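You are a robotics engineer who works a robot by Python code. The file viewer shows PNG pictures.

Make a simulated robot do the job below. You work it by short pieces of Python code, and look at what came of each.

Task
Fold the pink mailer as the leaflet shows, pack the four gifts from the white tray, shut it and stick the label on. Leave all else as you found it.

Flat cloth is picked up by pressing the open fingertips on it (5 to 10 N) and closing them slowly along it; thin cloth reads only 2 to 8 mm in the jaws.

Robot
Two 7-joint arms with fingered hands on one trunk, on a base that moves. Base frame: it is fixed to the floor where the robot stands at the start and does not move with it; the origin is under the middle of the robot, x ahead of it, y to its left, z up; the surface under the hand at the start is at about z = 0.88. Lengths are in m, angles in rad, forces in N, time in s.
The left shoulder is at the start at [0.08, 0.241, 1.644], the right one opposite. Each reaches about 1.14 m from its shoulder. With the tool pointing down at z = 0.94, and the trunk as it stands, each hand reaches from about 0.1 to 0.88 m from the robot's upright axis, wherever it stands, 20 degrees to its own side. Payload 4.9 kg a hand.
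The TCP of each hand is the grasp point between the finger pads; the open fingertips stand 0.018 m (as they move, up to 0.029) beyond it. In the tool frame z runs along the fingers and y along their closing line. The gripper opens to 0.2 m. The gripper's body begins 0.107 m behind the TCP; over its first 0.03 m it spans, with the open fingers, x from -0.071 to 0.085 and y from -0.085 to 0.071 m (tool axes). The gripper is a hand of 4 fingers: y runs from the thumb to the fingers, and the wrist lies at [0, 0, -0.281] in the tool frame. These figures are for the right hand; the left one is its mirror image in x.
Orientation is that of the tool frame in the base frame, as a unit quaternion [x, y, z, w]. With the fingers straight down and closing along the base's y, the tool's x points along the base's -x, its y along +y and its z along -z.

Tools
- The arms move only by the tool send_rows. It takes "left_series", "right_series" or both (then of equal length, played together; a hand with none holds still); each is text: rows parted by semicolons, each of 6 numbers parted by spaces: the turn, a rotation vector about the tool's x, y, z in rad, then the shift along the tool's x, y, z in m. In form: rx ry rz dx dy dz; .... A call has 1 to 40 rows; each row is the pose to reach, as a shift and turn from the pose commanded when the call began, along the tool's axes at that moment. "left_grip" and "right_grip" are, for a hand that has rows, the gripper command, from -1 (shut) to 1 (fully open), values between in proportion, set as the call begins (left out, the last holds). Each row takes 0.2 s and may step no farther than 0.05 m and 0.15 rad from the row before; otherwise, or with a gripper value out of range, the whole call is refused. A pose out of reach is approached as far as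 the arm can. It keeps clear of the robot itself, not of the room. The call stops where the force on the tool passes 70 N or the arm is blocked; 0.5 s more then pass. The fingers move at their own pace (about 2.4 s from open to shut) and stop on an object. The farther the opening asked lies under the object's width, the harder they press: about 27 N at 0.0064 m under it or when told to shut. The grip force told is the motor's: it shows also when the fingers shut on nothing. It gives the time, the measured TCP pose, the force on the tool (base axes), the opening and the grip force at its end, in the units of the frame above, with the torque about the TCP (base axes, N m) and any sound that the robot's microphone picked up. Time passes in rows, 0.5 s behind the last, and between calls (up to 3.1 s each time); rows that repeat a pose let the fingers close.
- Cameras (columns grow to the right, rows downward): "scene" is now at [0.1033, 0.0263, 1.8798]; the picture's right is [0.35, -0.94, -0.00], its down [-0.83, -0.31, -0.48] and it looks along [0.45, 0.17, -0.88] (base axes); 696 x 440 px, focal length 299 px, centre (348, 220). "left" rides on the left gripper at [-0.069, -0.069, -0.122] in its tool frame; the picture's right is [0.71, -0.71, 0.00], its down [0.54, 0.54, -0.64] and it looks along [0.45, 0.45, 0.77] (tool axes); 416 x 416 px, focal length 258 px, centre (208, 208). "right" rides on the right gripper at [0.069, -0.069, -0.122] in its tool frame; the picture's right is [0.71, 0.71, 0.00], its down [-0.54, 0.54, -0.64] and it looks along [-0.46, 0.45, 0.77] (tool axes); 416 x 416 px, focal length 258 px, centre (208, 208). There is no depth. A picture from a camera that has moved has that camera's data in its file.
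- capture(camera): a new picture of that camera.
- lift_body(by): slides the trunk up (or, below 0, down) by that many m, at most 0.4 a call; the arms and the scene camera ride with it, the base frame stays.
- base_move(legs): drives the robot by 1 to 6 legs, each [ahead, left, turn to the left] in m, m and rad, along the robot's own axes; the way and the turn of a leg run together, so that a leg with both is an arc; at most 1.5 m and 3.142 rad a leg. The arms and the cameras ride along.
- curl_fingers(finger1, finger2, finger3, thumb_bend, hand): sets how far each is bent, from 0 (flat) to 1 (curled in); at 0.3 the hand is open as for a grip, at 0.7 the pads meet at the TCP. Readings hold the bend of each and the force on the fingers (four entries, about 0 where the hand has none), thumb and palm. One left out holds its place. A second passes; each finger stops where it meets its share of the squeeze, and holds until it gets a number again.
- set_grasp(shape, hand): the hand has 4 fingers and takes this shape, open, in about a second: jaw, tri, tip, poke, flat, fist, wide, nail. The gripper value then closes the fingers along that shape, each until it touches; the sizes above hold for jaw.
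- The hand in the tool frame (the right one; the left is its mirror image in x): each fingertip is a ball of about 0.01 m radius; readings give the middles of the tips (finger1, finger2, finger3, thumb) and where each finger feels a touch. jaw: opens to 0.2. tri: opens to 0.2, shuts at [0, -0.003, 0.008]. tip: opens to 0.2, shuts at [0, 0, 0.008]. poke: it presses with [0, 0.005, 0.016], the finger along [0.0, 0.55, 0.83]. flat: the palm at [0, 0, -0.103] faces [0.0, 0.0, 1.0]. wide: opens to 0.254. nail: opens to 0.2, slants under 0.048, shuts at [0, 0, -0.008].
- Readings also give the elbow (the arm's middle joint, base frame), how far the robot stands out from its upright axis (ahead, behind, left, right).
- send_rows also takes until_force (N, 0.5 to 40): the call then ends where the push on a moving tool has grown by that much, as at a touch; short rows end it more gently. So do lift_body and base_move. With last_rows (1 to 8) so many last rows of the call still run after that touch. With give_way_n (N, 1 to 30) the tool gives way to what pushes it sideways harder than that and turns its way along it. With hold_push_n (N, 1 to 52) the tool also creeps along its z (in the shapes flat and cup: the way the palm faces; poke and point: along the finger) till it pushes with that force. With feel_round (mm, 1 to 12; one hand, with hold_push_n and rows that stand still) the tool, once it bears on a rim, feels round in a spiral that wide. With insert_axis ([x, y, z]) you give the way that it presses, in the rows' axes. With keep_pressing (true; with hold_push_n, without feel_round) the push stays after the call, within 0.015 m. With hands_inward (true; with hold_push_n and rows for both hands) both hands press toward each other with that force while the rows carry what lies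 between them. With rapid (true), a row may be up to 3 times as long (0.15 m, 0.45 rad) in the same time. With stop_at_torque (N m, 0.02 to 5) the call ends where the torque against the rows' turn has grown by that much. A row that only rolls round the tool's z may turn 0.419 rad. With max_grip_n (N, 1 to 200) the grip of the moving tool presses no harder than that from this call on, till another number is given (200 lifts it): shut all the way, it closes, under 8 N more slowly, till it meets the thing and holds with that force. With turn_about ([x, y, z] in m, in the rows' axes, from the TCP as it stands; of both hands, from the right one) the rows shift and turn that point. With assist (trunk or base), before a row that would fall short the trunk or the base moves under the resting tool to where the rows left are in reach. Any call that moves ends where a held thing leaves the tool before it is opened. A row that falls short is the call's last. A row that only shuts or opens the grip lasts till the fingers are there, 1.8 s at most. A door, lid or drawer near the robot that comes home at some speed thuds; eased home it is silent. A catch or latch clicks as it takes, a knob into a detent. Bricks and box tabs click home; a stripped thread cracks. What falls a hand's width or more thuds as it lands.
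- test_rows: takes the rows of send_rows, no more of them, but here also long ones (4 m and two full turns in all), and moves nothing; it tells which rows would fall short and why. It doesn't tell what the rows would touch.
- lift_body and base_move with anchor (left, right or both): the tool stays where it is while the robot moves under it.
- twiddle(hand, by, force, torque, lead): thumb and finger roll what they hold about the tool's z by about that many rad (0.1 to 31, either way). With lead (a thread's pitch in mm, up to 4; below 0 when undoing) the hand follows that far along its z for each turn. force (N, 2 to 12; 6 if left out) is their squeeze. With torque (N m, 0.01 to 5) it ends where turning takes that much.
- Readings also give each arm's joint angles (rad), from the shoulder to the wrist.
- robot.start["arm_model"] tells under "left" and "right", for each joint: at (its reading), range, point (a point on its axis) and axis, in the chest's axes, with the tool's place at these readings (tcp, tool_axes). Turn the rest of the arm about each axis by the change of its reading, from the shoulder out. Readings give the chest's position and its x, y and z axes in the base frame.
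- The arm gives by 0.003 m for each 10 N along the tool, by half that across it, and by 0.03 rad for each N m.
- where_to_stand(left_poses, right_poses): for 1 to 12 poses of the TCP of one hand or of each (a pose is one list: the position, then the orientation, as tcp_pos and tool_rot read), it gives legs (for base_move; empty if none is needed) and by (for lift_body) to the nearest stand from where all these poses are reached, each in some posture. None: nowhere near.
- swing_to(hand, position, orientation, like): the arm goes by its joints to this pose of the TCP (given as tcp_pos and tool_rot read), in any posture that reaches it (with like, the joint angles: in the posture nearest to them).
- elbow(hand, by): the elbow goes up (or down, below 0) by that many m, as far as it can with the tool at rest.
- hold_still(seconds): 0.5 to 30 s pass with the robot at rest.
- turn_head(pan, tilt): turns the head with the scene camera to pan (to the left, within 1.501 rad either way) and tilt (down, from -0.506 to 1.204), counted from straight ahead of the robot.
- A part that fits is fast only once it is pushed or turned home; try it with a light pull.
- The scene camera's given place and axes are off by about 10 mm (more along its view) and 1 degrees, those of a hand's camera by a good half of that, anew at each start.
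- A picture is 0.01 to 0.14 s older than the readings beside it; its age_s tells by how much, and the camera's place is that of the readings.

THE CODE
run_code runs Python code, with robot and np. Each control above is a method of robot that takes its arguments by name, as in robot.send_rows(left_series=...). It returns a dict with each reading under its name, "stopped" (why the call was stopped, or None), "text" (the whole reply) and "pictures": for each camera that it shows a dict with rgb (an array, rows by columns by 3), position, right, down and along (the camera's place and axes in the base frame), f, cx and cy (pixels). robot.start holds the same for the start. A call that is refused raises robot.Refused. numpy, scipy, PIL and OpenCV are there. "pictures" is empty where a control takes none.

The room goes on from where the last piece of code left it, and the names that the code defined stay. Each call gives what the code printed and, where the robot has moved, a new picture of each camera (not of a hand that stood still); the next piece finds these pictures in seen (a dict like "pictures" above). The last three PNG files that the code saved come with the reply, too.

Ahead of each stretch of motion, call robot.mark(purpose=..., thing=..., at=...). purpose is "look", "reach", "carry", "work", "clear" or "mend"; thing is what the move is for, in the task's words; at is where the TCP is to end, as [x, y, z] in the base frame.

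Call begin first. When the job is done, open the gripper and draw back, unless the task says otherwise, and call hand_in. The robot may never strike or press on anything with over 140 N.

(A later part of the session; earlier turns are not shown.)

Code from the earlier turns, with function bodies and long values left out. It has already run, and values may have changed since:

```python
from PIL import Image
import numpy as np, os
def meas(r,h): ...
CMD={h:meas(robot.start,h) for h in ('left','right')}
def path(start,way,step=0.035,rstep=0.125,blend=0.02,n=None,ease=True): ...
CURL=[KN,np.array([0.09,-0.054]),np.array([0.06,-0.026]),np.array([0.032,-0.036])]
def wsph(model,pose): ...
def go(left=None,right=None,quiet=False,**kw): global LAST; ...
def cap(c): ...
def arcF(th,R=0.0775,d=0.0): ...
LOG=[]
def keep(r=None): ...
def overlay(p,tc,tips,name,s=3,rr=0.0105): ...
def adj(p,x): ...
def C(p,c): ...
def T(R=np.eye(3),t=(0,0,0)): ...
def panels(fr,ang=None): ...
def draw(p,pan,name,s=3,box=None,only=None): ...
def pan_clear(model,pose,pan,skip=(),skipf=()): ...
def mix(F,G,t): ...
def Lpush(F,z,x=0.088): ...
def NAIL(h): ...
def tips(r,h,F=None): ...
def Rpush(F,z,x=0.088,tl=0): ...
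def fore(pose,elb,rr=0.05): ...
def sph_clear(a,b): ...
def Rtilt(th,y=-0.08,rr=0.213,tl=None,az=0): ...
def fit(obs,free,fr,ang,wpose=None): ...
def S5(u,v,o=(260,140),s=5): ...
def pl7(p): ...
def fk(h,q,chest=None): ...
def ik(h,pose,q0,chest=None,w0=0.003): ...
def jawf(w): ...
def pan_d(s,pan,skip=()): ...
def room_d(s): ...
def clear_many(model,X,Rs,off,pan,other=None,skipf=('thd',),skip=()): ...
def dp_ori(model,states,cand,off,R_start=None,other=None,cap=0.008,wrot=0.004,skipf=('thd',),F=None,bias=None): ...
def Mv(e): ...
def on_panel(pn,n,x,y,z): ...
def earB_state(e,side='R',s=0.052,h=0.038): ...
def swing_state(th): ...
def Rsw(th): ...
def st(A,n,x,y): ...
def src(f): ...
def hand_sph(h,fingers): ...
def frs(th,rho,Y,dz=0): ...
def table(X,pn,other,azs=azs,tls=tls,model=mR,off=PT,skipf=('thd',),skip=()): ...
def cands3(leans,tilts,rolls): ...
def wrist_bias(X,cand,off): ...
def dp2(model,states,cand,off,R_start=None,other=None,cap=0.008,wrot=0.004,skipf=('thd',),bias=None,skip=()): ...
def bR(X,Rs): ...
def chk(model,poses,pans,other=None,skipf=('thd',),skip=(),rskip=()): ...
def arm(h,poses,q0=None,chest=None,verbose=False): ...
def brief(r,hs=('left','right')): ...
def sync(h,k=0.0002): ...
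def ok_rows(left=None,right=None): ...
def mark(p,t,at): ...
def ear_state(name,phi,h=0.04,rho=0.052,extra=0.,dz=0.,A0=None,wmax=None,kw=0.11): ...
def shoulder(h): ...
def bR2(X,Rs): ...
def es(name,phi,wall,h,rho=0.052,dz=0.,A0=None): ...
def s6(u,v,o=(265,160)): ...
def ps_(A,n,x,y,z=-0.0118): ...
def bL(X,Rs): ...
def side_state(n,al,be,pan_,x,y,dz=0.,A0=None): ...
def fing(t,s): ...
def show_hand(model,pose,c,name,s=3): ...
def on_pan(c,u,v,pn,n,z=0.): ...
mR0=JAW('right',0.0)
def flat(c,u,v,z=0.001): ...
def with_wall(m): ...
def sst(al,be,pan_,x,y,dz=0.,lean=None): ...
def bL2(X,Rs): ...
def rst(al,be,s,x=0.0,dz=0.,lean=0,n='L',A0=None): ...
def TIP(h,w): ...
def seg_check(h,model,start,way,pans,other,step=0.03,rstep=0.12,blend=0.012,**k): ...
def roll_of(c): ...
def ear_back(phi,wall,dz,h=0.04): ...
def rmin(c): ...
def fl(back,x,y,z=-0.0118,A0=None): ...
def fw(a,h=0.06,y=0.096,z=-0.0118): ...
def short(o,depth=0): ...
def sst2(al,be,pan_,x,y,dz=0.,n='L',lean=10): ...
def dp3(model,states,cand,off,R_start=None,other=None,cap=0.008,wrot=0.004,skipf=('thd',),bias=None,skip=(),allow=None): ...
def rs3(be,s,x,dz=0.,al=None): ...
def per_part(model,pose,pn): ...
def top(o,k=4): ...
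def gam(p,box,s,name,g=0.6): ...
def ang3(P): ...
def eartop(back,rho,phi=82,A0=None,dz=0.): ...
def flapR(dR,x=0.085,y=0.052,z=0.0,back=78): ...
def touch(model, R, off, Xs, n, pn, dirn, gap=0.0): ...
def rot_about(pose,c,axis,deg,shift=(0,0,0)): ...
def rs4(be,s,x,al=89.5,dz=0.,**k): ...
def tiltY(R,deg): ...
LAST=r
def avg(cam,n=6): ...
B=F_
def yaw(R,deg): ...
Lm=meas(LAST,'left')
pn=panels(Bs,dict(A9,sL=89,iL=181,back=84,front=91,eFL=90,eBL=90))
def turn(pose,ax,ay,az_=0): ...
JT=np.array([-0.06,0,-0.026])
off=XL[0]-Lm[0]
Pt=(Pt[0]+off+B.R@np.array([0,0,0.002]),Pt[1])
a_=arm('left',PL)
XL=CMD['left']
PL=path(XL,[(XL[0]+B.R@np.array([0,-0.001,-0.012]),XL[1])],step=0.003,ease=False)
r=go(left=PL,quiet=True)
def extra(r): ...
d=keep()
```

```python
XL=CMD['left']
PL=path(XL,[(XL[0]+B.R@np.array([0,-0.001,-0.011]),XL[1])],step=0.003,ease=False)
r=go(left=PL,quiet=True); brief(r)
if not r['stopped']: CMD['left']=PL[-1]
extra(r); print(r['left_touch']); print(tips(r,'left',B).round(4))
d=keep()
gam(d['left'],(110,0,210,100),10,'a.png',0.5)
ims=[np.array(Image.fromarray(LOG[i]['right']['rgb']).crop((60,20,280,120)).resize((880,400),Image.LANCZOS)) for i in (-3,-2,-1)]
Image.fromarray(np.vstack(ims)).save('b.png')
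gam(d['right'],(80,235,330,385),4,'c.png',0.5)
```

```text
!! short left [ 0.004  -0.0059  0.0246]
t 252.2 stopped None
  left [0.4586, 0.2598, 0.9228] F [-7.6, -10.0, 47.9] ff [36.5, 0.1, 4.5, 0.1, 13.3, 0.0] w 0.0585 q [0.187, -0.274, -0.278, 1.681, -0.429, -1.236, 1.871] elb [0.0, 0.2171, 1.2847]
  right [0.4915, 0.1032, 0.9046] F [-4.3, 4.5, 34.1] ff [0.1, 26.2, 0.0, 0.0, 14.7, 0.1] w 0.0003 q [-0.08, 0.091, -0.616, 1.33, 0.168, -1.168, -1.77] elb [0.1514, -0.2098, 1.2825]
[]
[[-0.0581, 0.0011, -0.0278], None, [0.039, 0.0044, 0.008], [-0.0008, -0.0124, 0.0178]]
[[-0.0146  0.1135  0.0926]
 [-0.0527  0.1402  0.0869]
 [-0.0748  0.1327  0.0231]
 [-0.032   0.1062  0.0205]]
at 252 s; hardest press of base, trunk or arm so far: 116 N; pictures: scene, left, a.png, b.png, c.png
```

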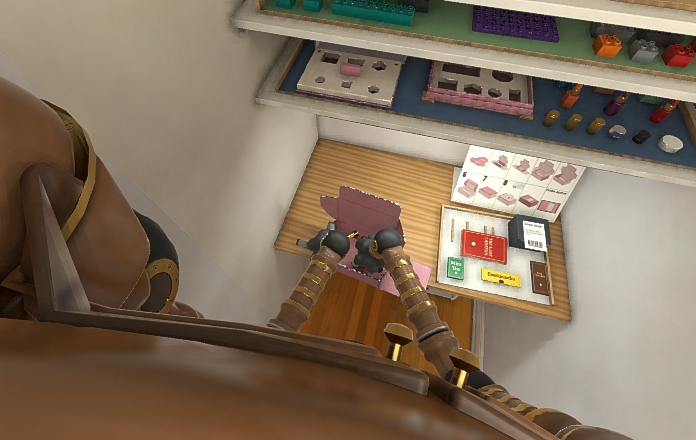

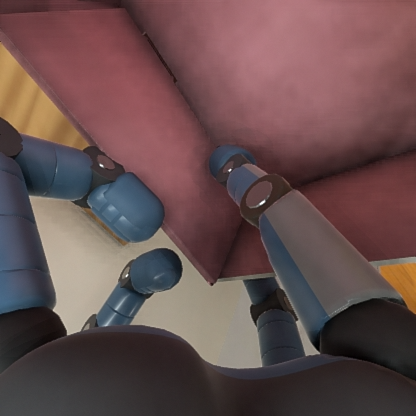

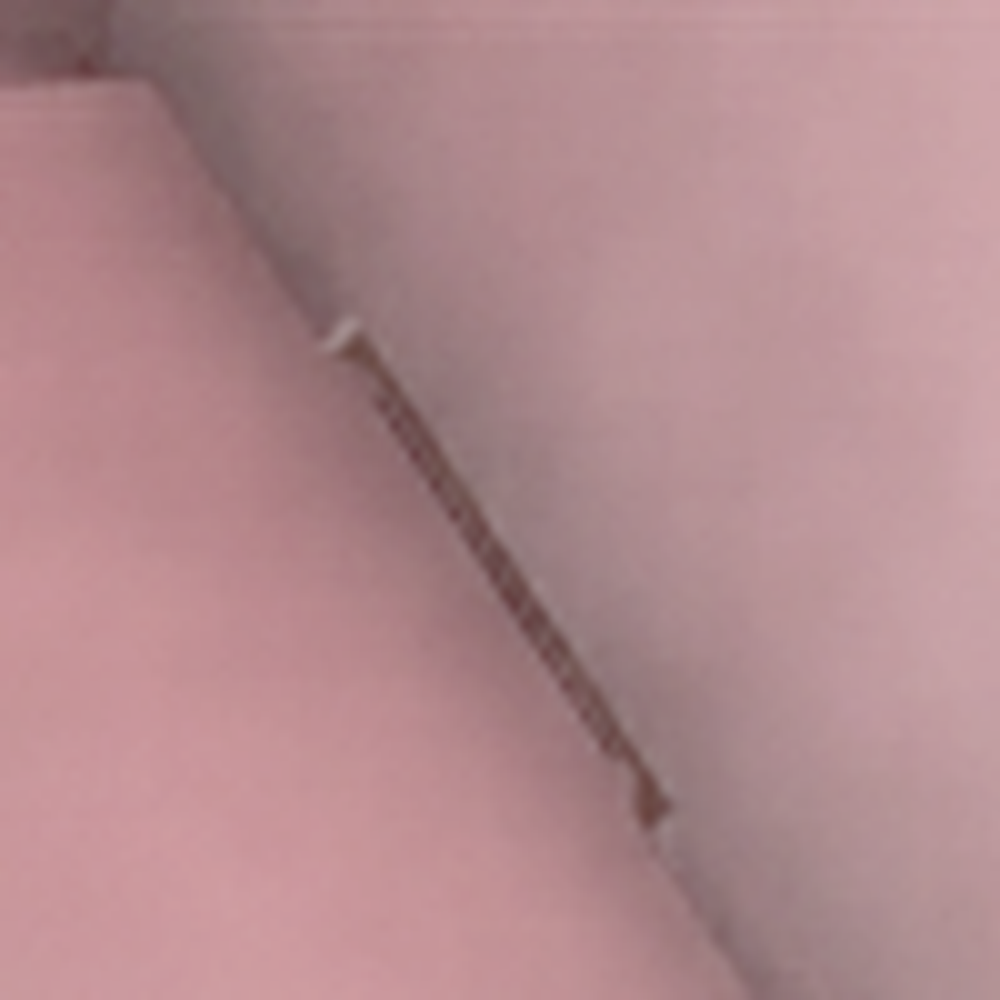

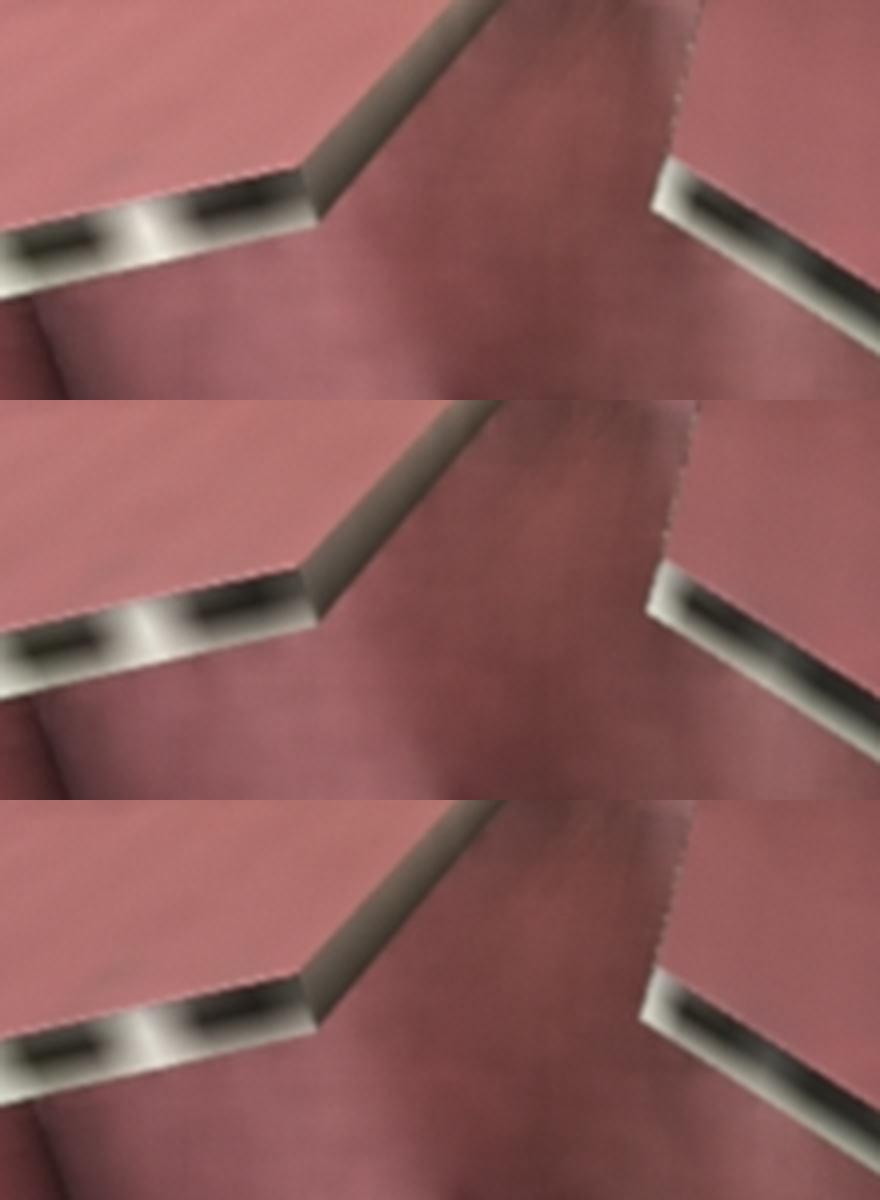

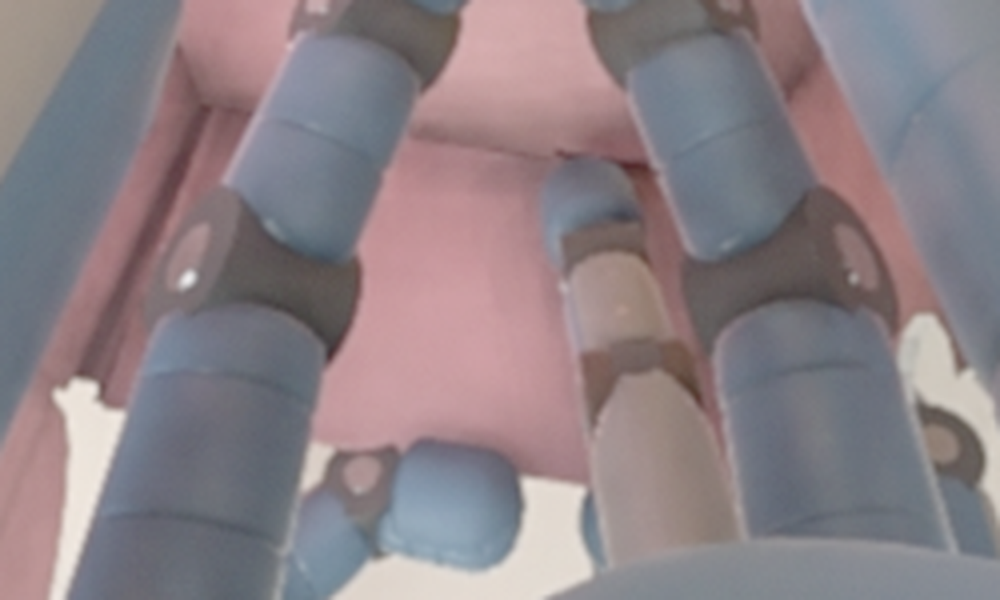

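```python
print([k for k in LAST.keys() if not k.startswith(('left_','right_'))])
for i in (-4,-3,-2,-1):
    r=LOG[i]['r']; m=meas(r,'left')
    print(r['time'],[None if t is None else B.b(m[0]+m[1]@np.array(t)).round(4).tolist() for t in r['left_touch']],r['left_moment'])
def ray_plane(c,u,v,o,n):
    d_=c['right']*(u-c['cx'])/c['f']+c['down']*(v-c['cy'])/c['f']+c['along']; return c['position']+d_*((o-c['position'])@n)/(d_@n)
pr=C(LOG[-1]['right'],'right'); pl=C(LOG[-1]['left'],'left')
for nm,uv in (('top back',(105,405)),('top mid',(320,443)),('top front',(580,482)),('foot',(420,138)),('foot2',(550,155)),('back wall top',(55,392))):
    print(nm,B.b(ray_plane(pr,80+uv[0]/4,235+uv[1]/4,B.w(0,0.1165,0),B.R[:,1])).round(4))
gam(pl,(0,0,160,160),6,'a.png',0.55); gam(pl,(150,220,260,300),9,'b.png',0.55); gam(pr,(80,310,130,360),18,'c.png',0.5)
```

```text
['stopped', 'text', 'time', "left joints allow a turn about the tool's z of", 'trunk travel left (down, up)', 'robot x, y, heading', 'stands out', 'chest position', 'chest axes', 'head pan, tilt', 'hardest press of base, trunk or arm so far', 'stops so far', 'pictures']
246.4 [None, None, [-0.0764, 0.1183, 0.0327], [-0.037, 0.1123, 0.0426]] [-0.29, -0.01, -0.14]
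249.7 [[0.0134, 0.1151, 0.084], None, [-0.0749, 0.1224, 0.0351], [-0.0345, 0.1129, 0.0301]] [-0.41, -0.42, -0.22]
251.1 [[0.0101, 0.1159, 0.0824], None, [-0.0763, 0.1234, 0.029], [-0.0354, 0.1127, 0.0246]] [-0.48, -1.06, -0.2]
252.2 [[0.0107, 0.1178, 0.0825], None, [-0.0754, 0.1233, 0.0253], [-0.0322, 0.1141, 0.0218]] [-0.35, -1.77, -0.26]
top back [0.0768 0.1165 0.0823]
top mid [0.0254 0.1165 0.083 ]
top front [-0.0356  0.1165  0.0823]
foot [0.0164 0.1165 0.0053]
foot2 [-0.0199  0.1165  0.0045]
back wall top [0.0893 0.1165 0.0813]
at 252 s; hardest press of base, trunk or arm so far: 116 N; pictures: a.png, b.png, c.png
```

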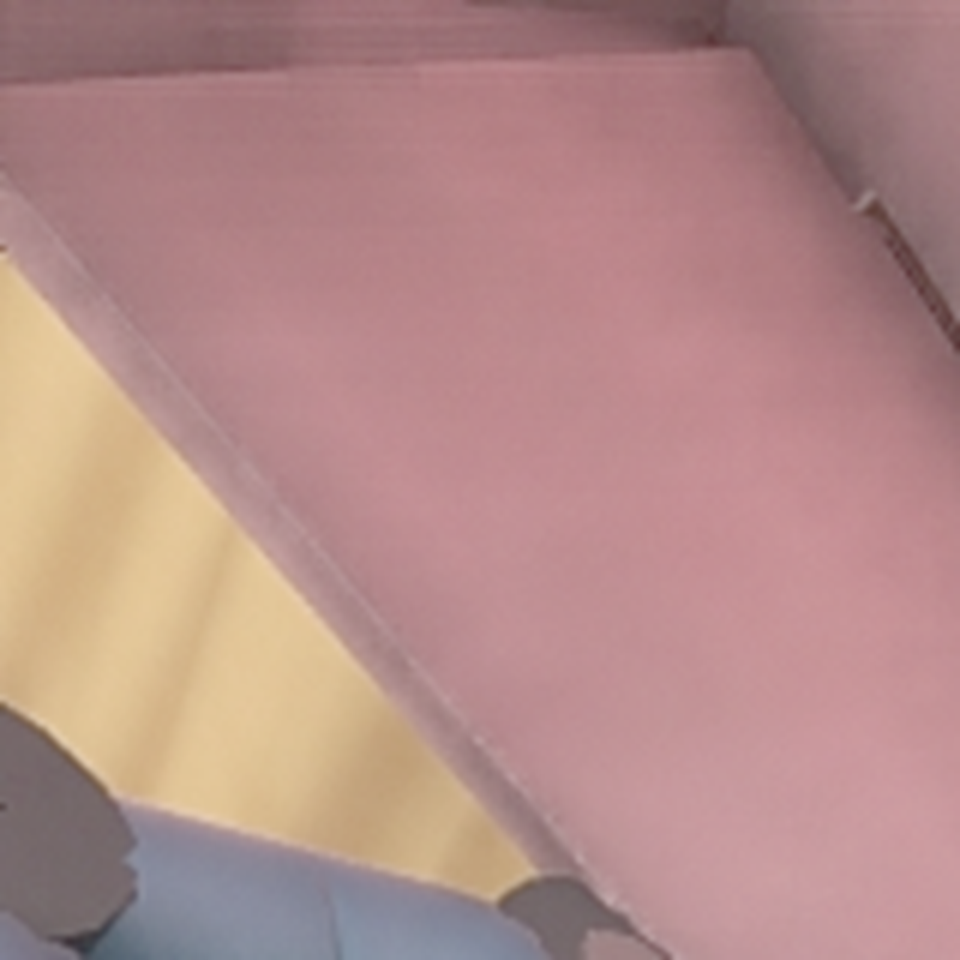

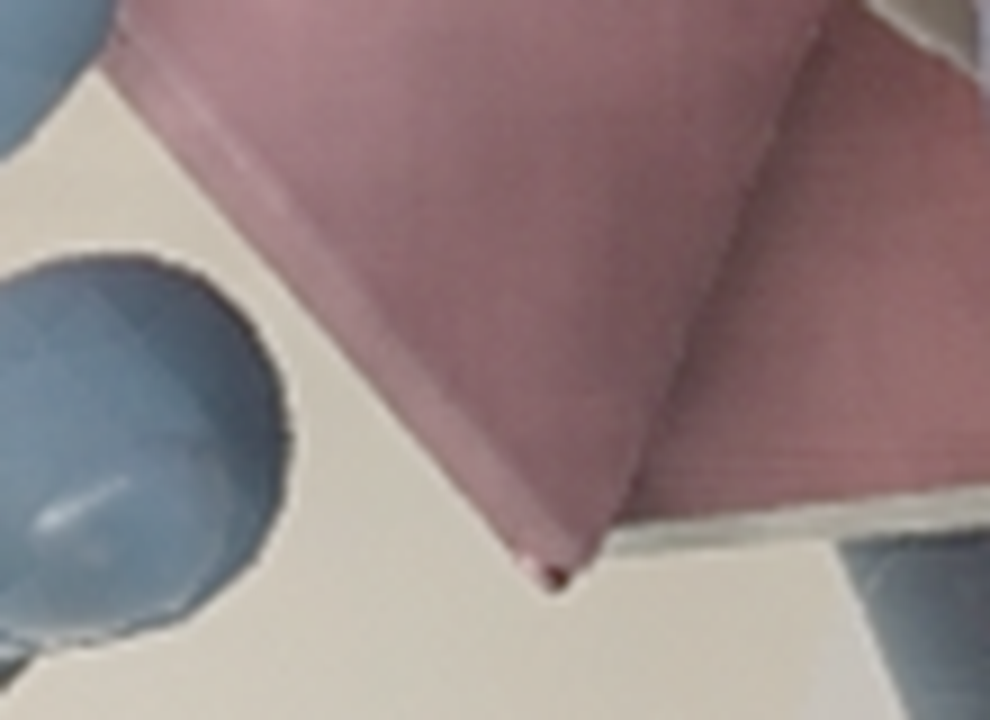

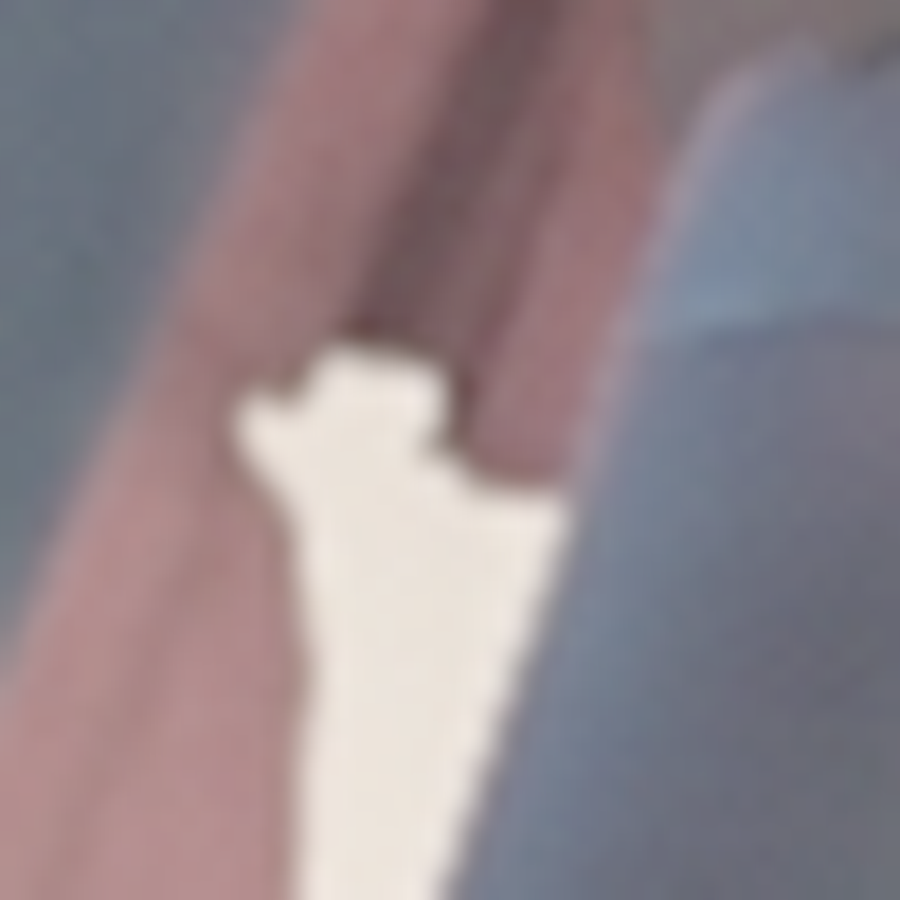

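```python
XL=CMD['left']
PL=path(XL,[(XL[0]+B.R@np.array([0,-0.003,-0.010]),XL[1])],step=0.003,ease=False); PL+=[PL[-1]]*2
r=go(left=PL,quiet=True); brief(r)
if not r['stopped']: CMD['left']=PL[-1]
extra(r); m=meas(r,'left'); print([None if t is None else B.b(m[0]+m[1]@np.array(t)).round(4).tolist() for t in r['left_touch']])
d=keep()
gam(d['left'],(110,0,210,100),10,'a.png',0.5)
ims=[np.array(Image.fromarray(LOG[i]['right']['rgb']).crop((60,20,280,120)).resize((880,400),Image.LANCZOS)) for i in (-2,-1)]
Image.fromarray(np.vstack(ims)).save('b.png')
gam(d['right'],(80,235,330,385),4,'c.png',0.5)
```

```text
!! short left [ 0.0071 -0.0052  0.029 ]
t 253.4 stopped None
  left [0.4616, 0.2575, 0.9172] F [-9.3, -6.8, 60.3] ff [50.4, 0.1, 6.4, 0.1, 10.6, 0.0] w 0.0603 q [0.182, -0.278, -0.281, 1.667, -0.449, -1.203, 1.897] elb [-0.0017, 0.2145, 1.2827]
  right [0.4914, 0.1032, 0.9046] F [-4.1, 4.6, 33.3] ff [0.0, 25.9, 0.0, 0.1, 15.1, 0.0] w 0.0005 q [-0.08, 0.093, -0.616, 1.326, 0.168, -1.168, -1.77] elb [0.151, -0.2108, 1.2789]
[]
[[0.013, 0.1162, 0.0802], None, [-0.0744, 0.1225, 0.0205], [-0.0289, 0.1133, 0.0166]]
at 253 s; hardest press of base, trunk or arm so far: 116 N; pictures: scene, left, a.png, b.png, c.png
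```

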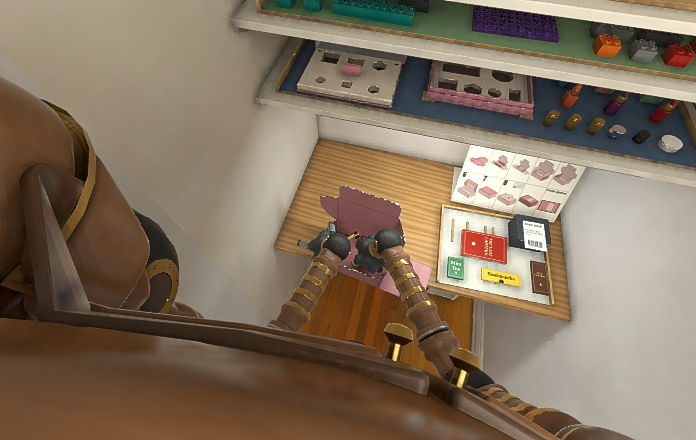

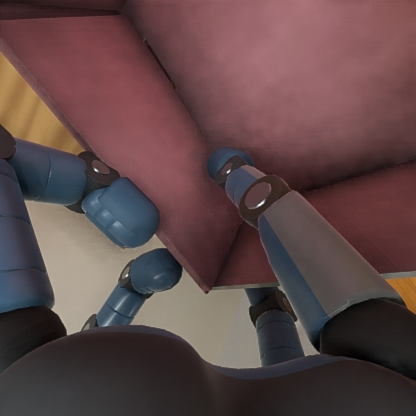

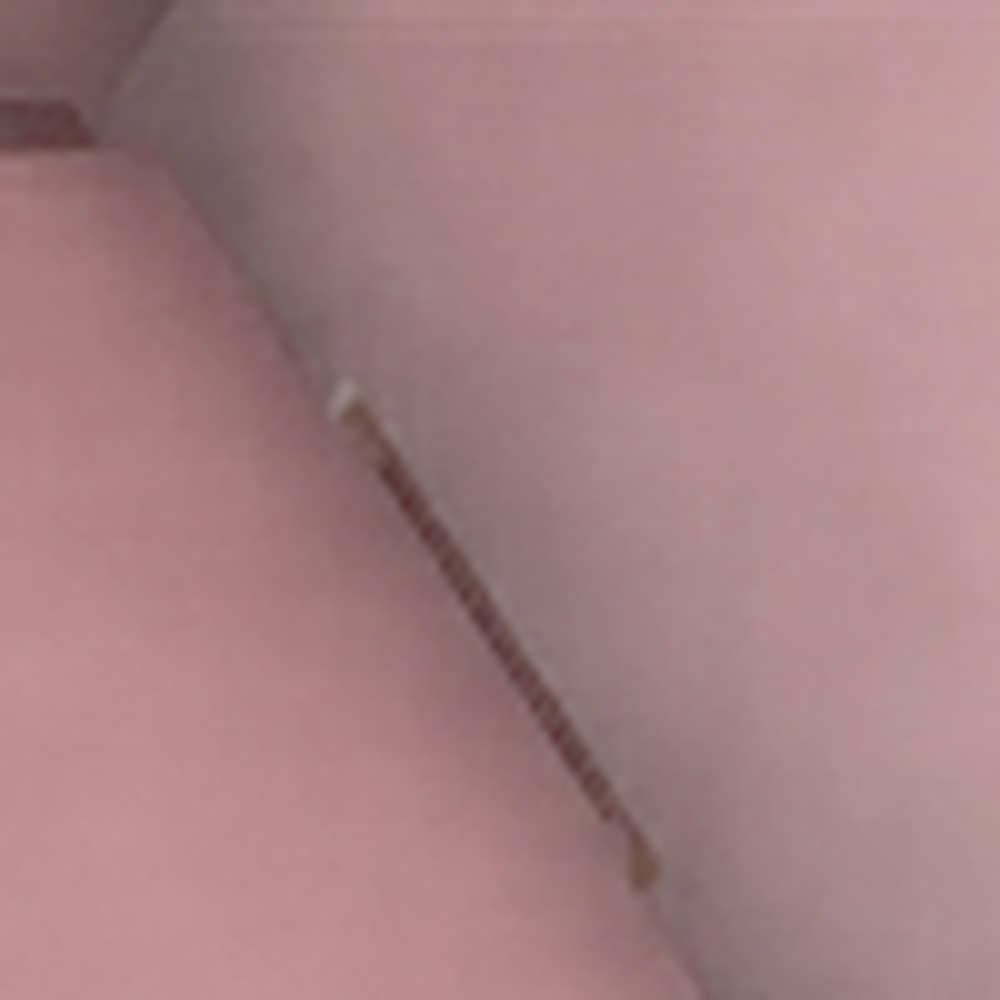

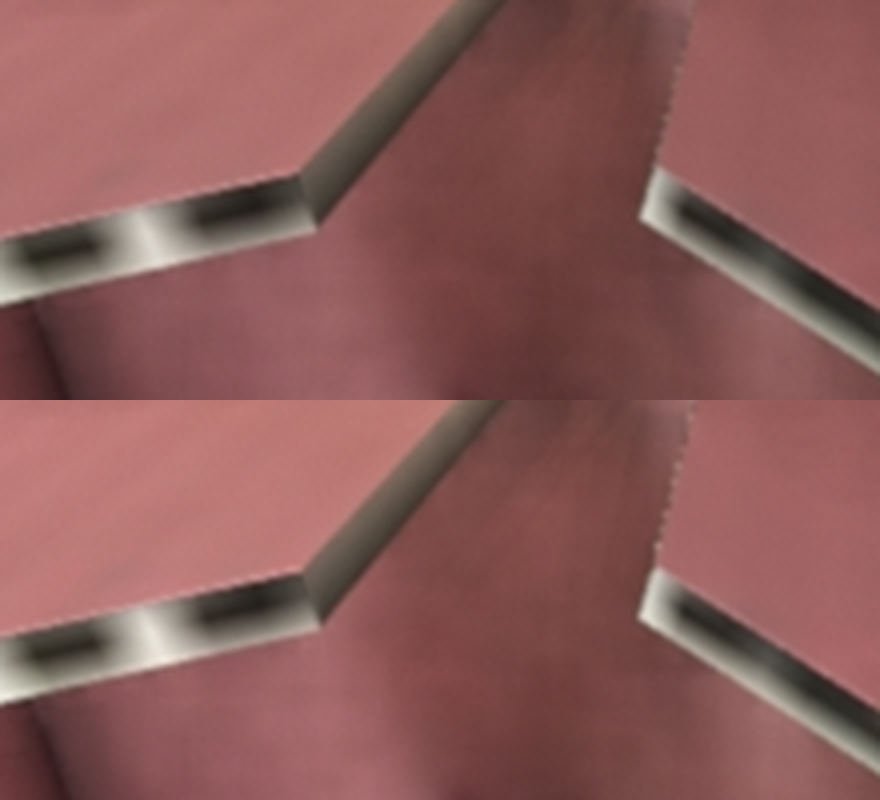

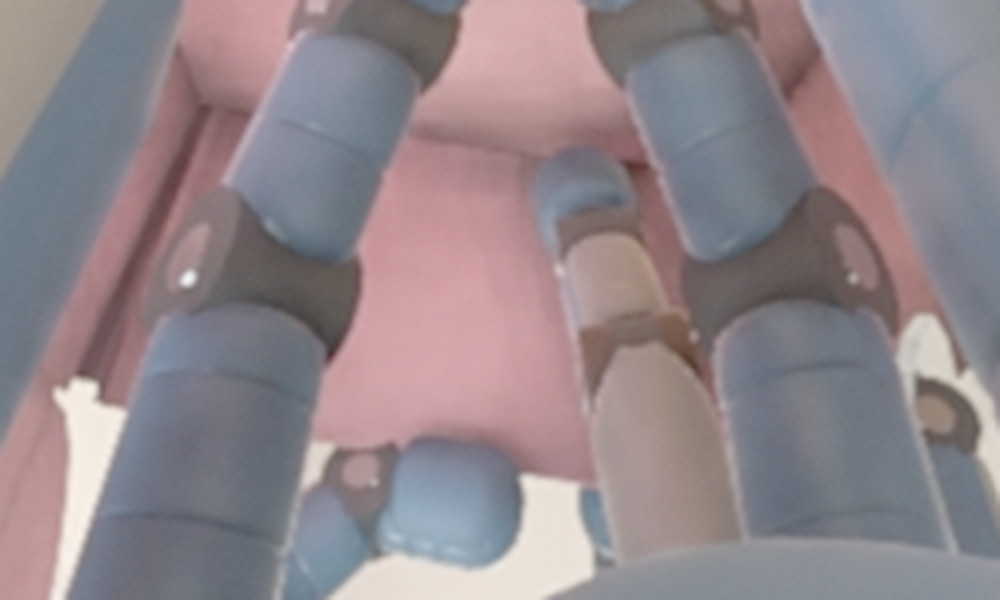

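```python
XL=CMD['left']; Lm=meas(LAST,'left'); cF=Lm[0]+Lm[1]@np.array(LAST['left_touch'][0]); cFc=XL[0]+XL[1]@np.array(LAST['left_touch'][0])
P1_=rot_about(XL,cFc,B.R[:,0],-8,B.R@np.array([0,-0.004,0.003]))
PL=path(XL,[P1_],n=4,ease=False); PL+=[PL[-1]]
r=go(left=PL,quiet=True); brief(r)
if not r['stopped']: CMD['left']=PL[-1]
extra(r); m=meas(r,'left'); print([None if t is None else B.b(m[0]+m[1]@np.array(t)).round(4).tolist() for t in r['left_touch']])
d=keep()
gam(d['left'],(90,0,190,100),10,'a.png',0.5)
gam(d['right'],(80,235,330,385),4,'c.png',0.5)
```

```text
!! short left [0.007  0.0026 0.027 ]
t 254.6 stopped None
  left [0.4614, 0.2557, 0.9185] F [-8.3, 6.1, 50.0] ff [48.8, 0.1, 9.1, 0.0, 1.9, 0.0] w 0.0585 q [0.211, -0.293, -0.234, 1.707, -0.29, -1.183, 1.78] elb [-0.0065, 0.2126, 1.2844]
  right [0.4914, 0.1033, 0.9046] F [-5.1, 1.7, 34.1] ff [0.1, 25.5, 0.1, 0.0, 15.6, 0.0] w 0.0005 q [-0.08, 0.091, -0.616, 1.33, 0.164, -1.171, -1.768] elb [0.1496, -0.2091, 1.2805]
[]
[[0.0123, 0.1183, 0.0804], None, [-0.0749, 0.1227, 0.0214], [-0.0298, 0.1125, 0.0215]]
at 255 s; hardest press of base, trunk or arm so far: 116 N; pictures: scene, left, a.png, c.png
```

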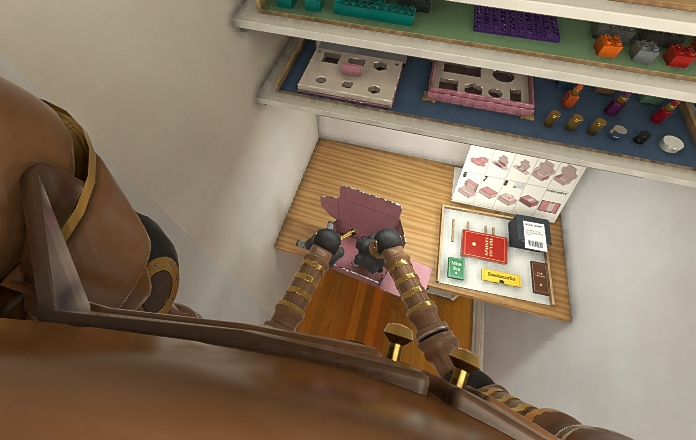

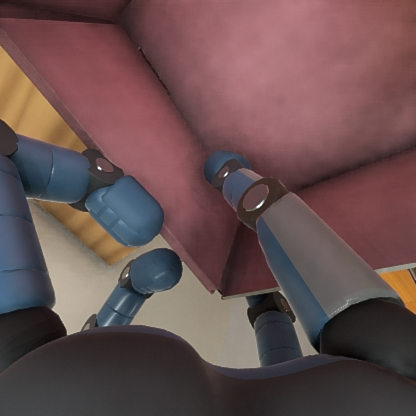

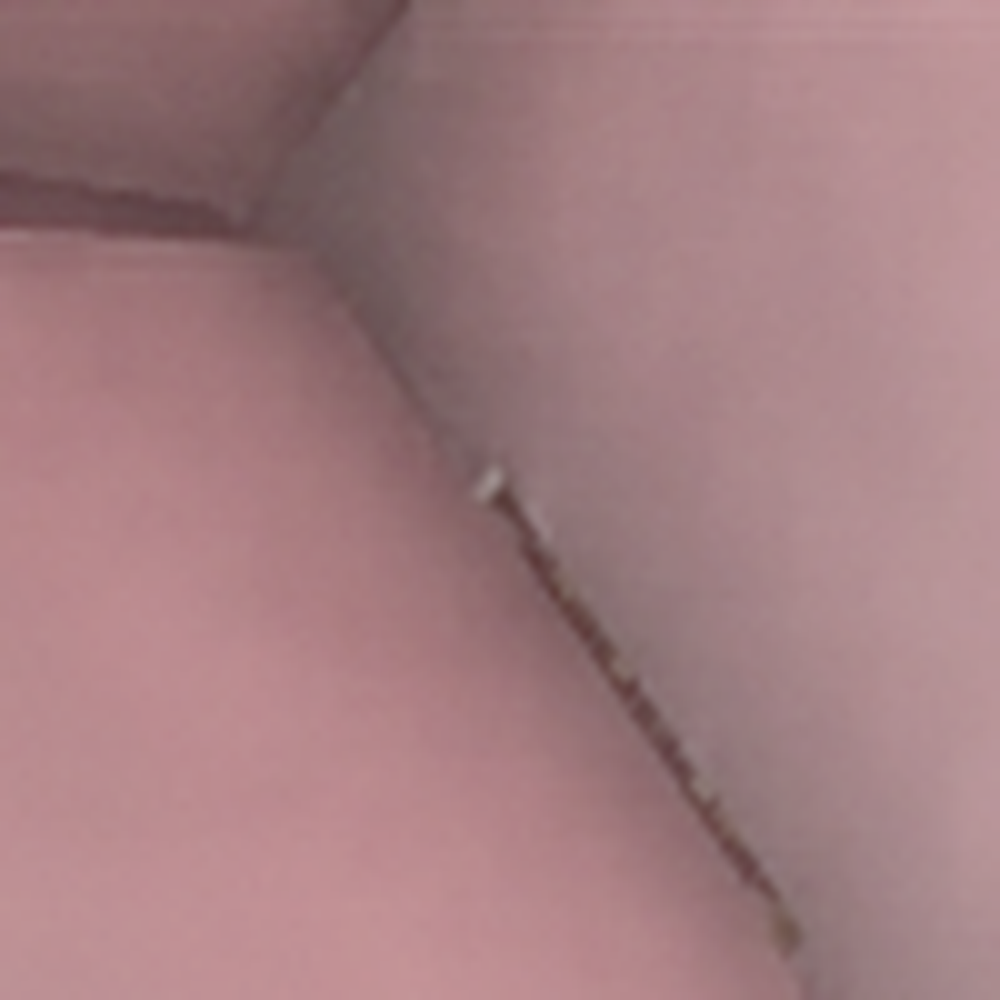

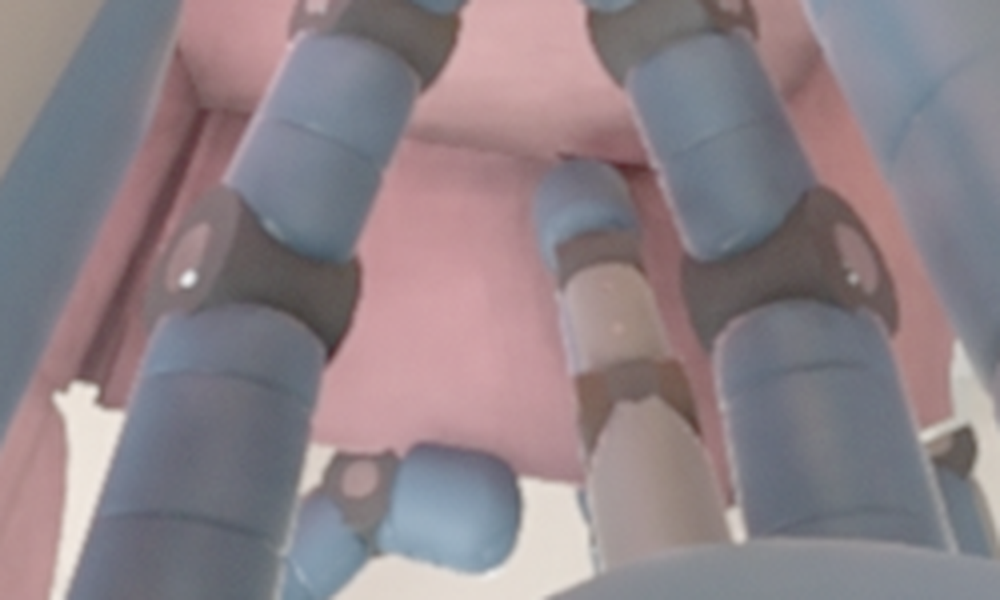

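```python
XL=CMD['left']; Lm=meas(LAST,'left')
tgt=(Lm[0]+B.R@np.array([-0.004,-0.001,0.016]),XL[1])
PL=path(XL,[tgt],step=0.009,ease=False)
mark('clear','left inner wall of the pink mailer',tgt[0])
r=go(left=PL,quiet=True); brief(r)
if not r['stopped']: CMD['left']=PL[-1]
extra(r); m=meas(r,'left'); print([None if t is None else B.b(m[0]+m[1]@np.array(t)).round(4).tolist() for t in r['left_touch']]); print(tips(r,'left',B).round(4))
def cap(c):
    rr=robot.capture(camera=c)
    for l in rr['text'].split('\n'):
        if any(w in l for w in ('sound','heard','click','thud')): print('  ++',l)
    return rr['pictures'][c]
d=keep()
gam(d['left'],(80,0,190,110),9,'a.png',0.5)
gam(d['right'],(80,235,330,385),4,'c.png',0.5)
```

```text
t 255.9 stopped None
  left [0.4576, 0.255, 0.9371] F [-3.2, 2.6, 0.1] ff [0.0, 0.0, 4.4, 0.0, 1.9, 0.0] w 0.0495 q [0.215, -0.265, -0.241, 1.751, -0.26, -1.339, 1.751] elb [0.0026, 0.2161, 1.2818]
  right [0.4926, 0.1037, 0.9042] F [-8.2, 0.6, 36.6] ff [0.0, 27.0, 0.0, 0.0, 15.5, 0.1] w 0.0005 q [-0.079, 0.086, -0.614, 1.34, 0.162, -1.182, -1.766] elb [0.1481, -0.2095, 1.2831]
[]
[None, None, [-0.0745, 0.1209, 0.036], [-0.036, 0.1126, 0.0402]]
[[-0.0127  0.1124  0.1005]
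 [-0.0509  0.1413  0.0989]
 [-0.0809  0.1234  0.0361]
 [-0.0351  0.1051  0.0404]]
at 256 s; hardest press of base, trunk or arm so far: 116 N; pictures: scene, left, a.png, c.png
```

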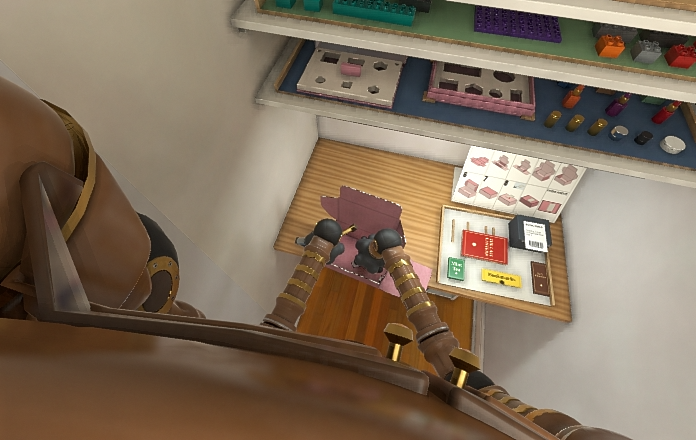

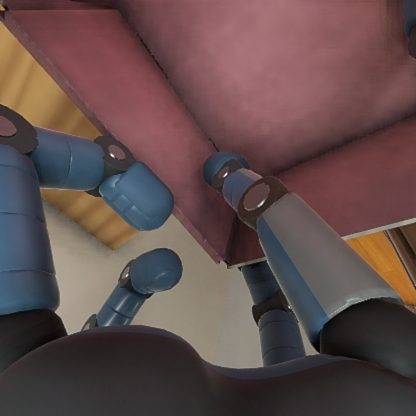

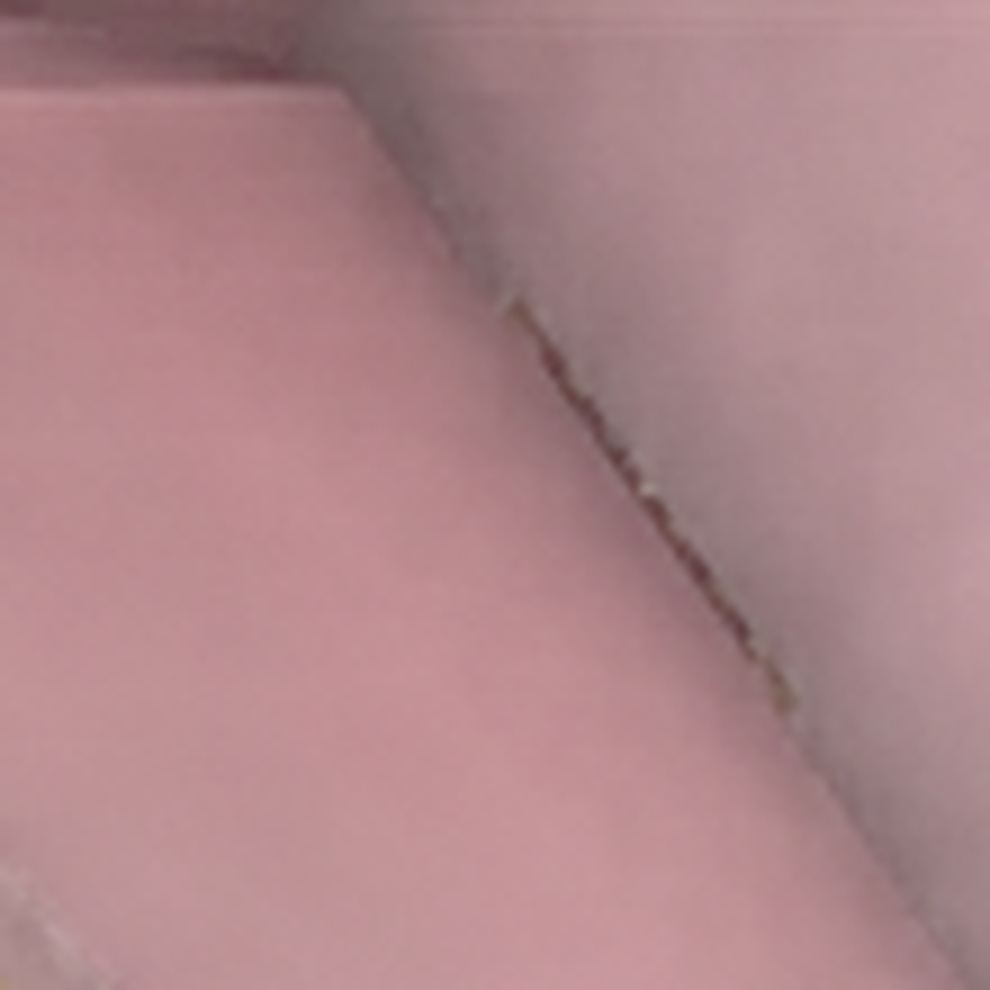

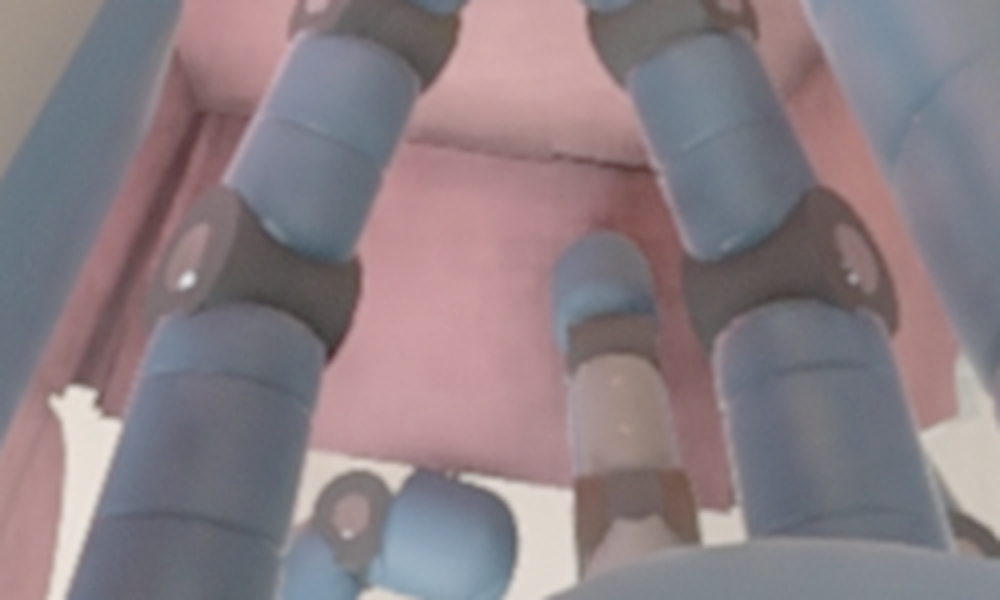

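```python
sync('left',k=0.0004); XL=CMD['left']; Lm=meas(LAST,'left'); tL=np.array(LAST['left_fingertips'][3]); cT=Lm[0]+Lm[1]@tL
print(tL,LAST['left_fingertips'][0],B.b(Lm[0]+Lm[1]@JT).round(4))
for i in (-5,-4,-3,-2):
    r_=LOG[i]['r']; m_=meas(r_,'left'); print(r_['time'],B.b(m_[0]+m_[1]@(JT+[0,r_['left_fingertips'][0][1]-(-0.0005),0])).round(4),r_['left_fingertips'][0])
PTH2=[np.array([0.055,-0.131]),np.array([0.055,-0.050]),np.array([0.034,-0.008]),np.array([-tL[1],tL[2]])]
mLg=hand_sph('left',[CURL,CURL,jawf(0.06),PTH2]); oR=wsph(mR0,meas(LAST,'right'))
from scipy.spatial.distance import cdist
for az_,ay in ((0,0),(0,4),(-5,4),(5,4)):
    ax=min(np.arange(0,20,0.25),key=lambda a:abs((lambda p_:B.b(p_[0]+p_[1]@JT)[1])(turn(Lm,a,ay,az_))-0.1122))
    p_=turn(Lm,ax,ay,az_); p2=(p_[0]-[0,0,0.02],p_[1]); s=wsph(mLg,p2); dd=cdist(s[:,:3],oR[:,:3])-oR[:,3]-s[:,3:4]; i,j=np.unravel_index(dd.argmin(),dd.shape)
    print(az_,ay,ax,B.b(p_[0]+p_[1]@JT).round(4),chk(mLg,[p_,p2],pn,oR,skipf=('thd','f1d','f1m','f3d')),mLg[1][i],mR0[1][j])
```

```text
[-0.0006 -0.0133  0.0138] [-0.0344, 0.0003, -0.0396] [0.0145 0.1178 0.092 ]
251.1 [0.0114 0.1217 0.0843] [-0.0359, 0.0033, -0.0414]
252.2 [0.0123 0.1218 0.0823] [-0.036, 0.0041, -0.044]
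253.4 [0.0138 0.1223 0.0789] [-0.0367, 0.0073, -0.0455]
254.6 [0.0141 0.1219 0.079 ] [-0.0358, 0.004, -0.0463]
0 0 6.25 [0.0145 0.1121 0.0931] {'pan': (-0.0011, 'rL', 'f2d', 1), 'room': {'table': (0.011, 'thd', 1)}, 'other': 0.006} kn body
0 4 6.5 [0.018  0.1123 0.0896] {'pan': (-0.0015, 'sL', 'f2d', 1), 'room': {'table': (0.011, 'thd', 1)}, 'other': 0.002} kn body
-5 4 1.5 [0.0189 0.1122 0.0886] {'pan': (0.0049, 'sL', 'f2d', 1), 'room': {'table': (0.011, 'thd', 1)}, 'other': 0.013} cam kn
5 4 11.5 [0.0167 0.1121 0.0909] {'pan': (-0.0075, 'sL', 'f2d', 1), 'room': {'table': (0.011, 'thd', 1)}, 'other': -0.013} kn body
at 256 s; hardest press of base, trunk or arm so far: 116 N; pictures: none, as the robot has not moved
```

```python
off=XL[0]-Lm[0]
Pt=turn(Lm,2.25,2,-5); Pt=(Pt[0]+B.R@np.array([0,0.001,0.003]),Pt[1]); print(B.b(Pt[0]+Pt[1]@JT).round(4))
PL=path(XL,[Pt],n=2,ease=False)+path(Pt,[(Pt[0]+B.R@np.array([-0.003,0.001,-0.034]),Pt[1])],step=0.005,ease=False); PL+=[PL[-1]]
mark('work','left inner wall of the pink mailer',Pt[0]-[0,0,0.014])
if ok_rows(left=PL):
    r=go(left=PL,quiet=True); brief(r)
    if not r['stopped']: CMD['left']=PL[-1]
    extra(r); m=meas(r,'left'); print([None if t is None else B.b(m[0]+m[1]@np.array(t)).round(4).tolist() for t in r['left_touch']],r['left_fingertips'][0])
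    d=keep()
    gam(d['left'],(90,0,200,110),9,'a.png',0.5)
    gam(d['right'],(80,235,330,385),4,'c.png',0.5)
```

```text
[0.0172 0.1125 0.0935]
!! short left [ 0.0032 -0.0016  0.0191]
t 258.1 stopped None
  left [0.4593, 0.2552, 0.9257] F [-5.6, -3.7, 42.5] ff [38.4, 0.1, 5.8, 0.0, 2.8, 0.0] w 0.0541 q [0.194, -0.272, -0.237, 1.714, -0.3, -1.26, 1.702] elb [-0.0004, 0.2164, 1.2822]
  right [0.4923, 0.1036, 0.9042] F [-4.2, 4.1, 35.2] ff [0.0, 25.8, 0.1, 0.0, 15.4, 0.0] w 0.0005 q [-0.08, 0.089, -0.616, 1.332, 0.164, -1.169, -1.768] elb [0.1526, -0.2111, 1.2828]
  + heard: click, click
['heard: click, click']
[[0.0152, 0.1134, 0.0806], None, [-0.0737, 0.1234, 0.0257], [-0.0352, 0.1135, 0.0294]] [-0.0362, 0.0023, -0.0435]
at 258 s; hardest press of base, trunk or arm so far: 116 N; pictures: scene, left, a.png, c.png
```

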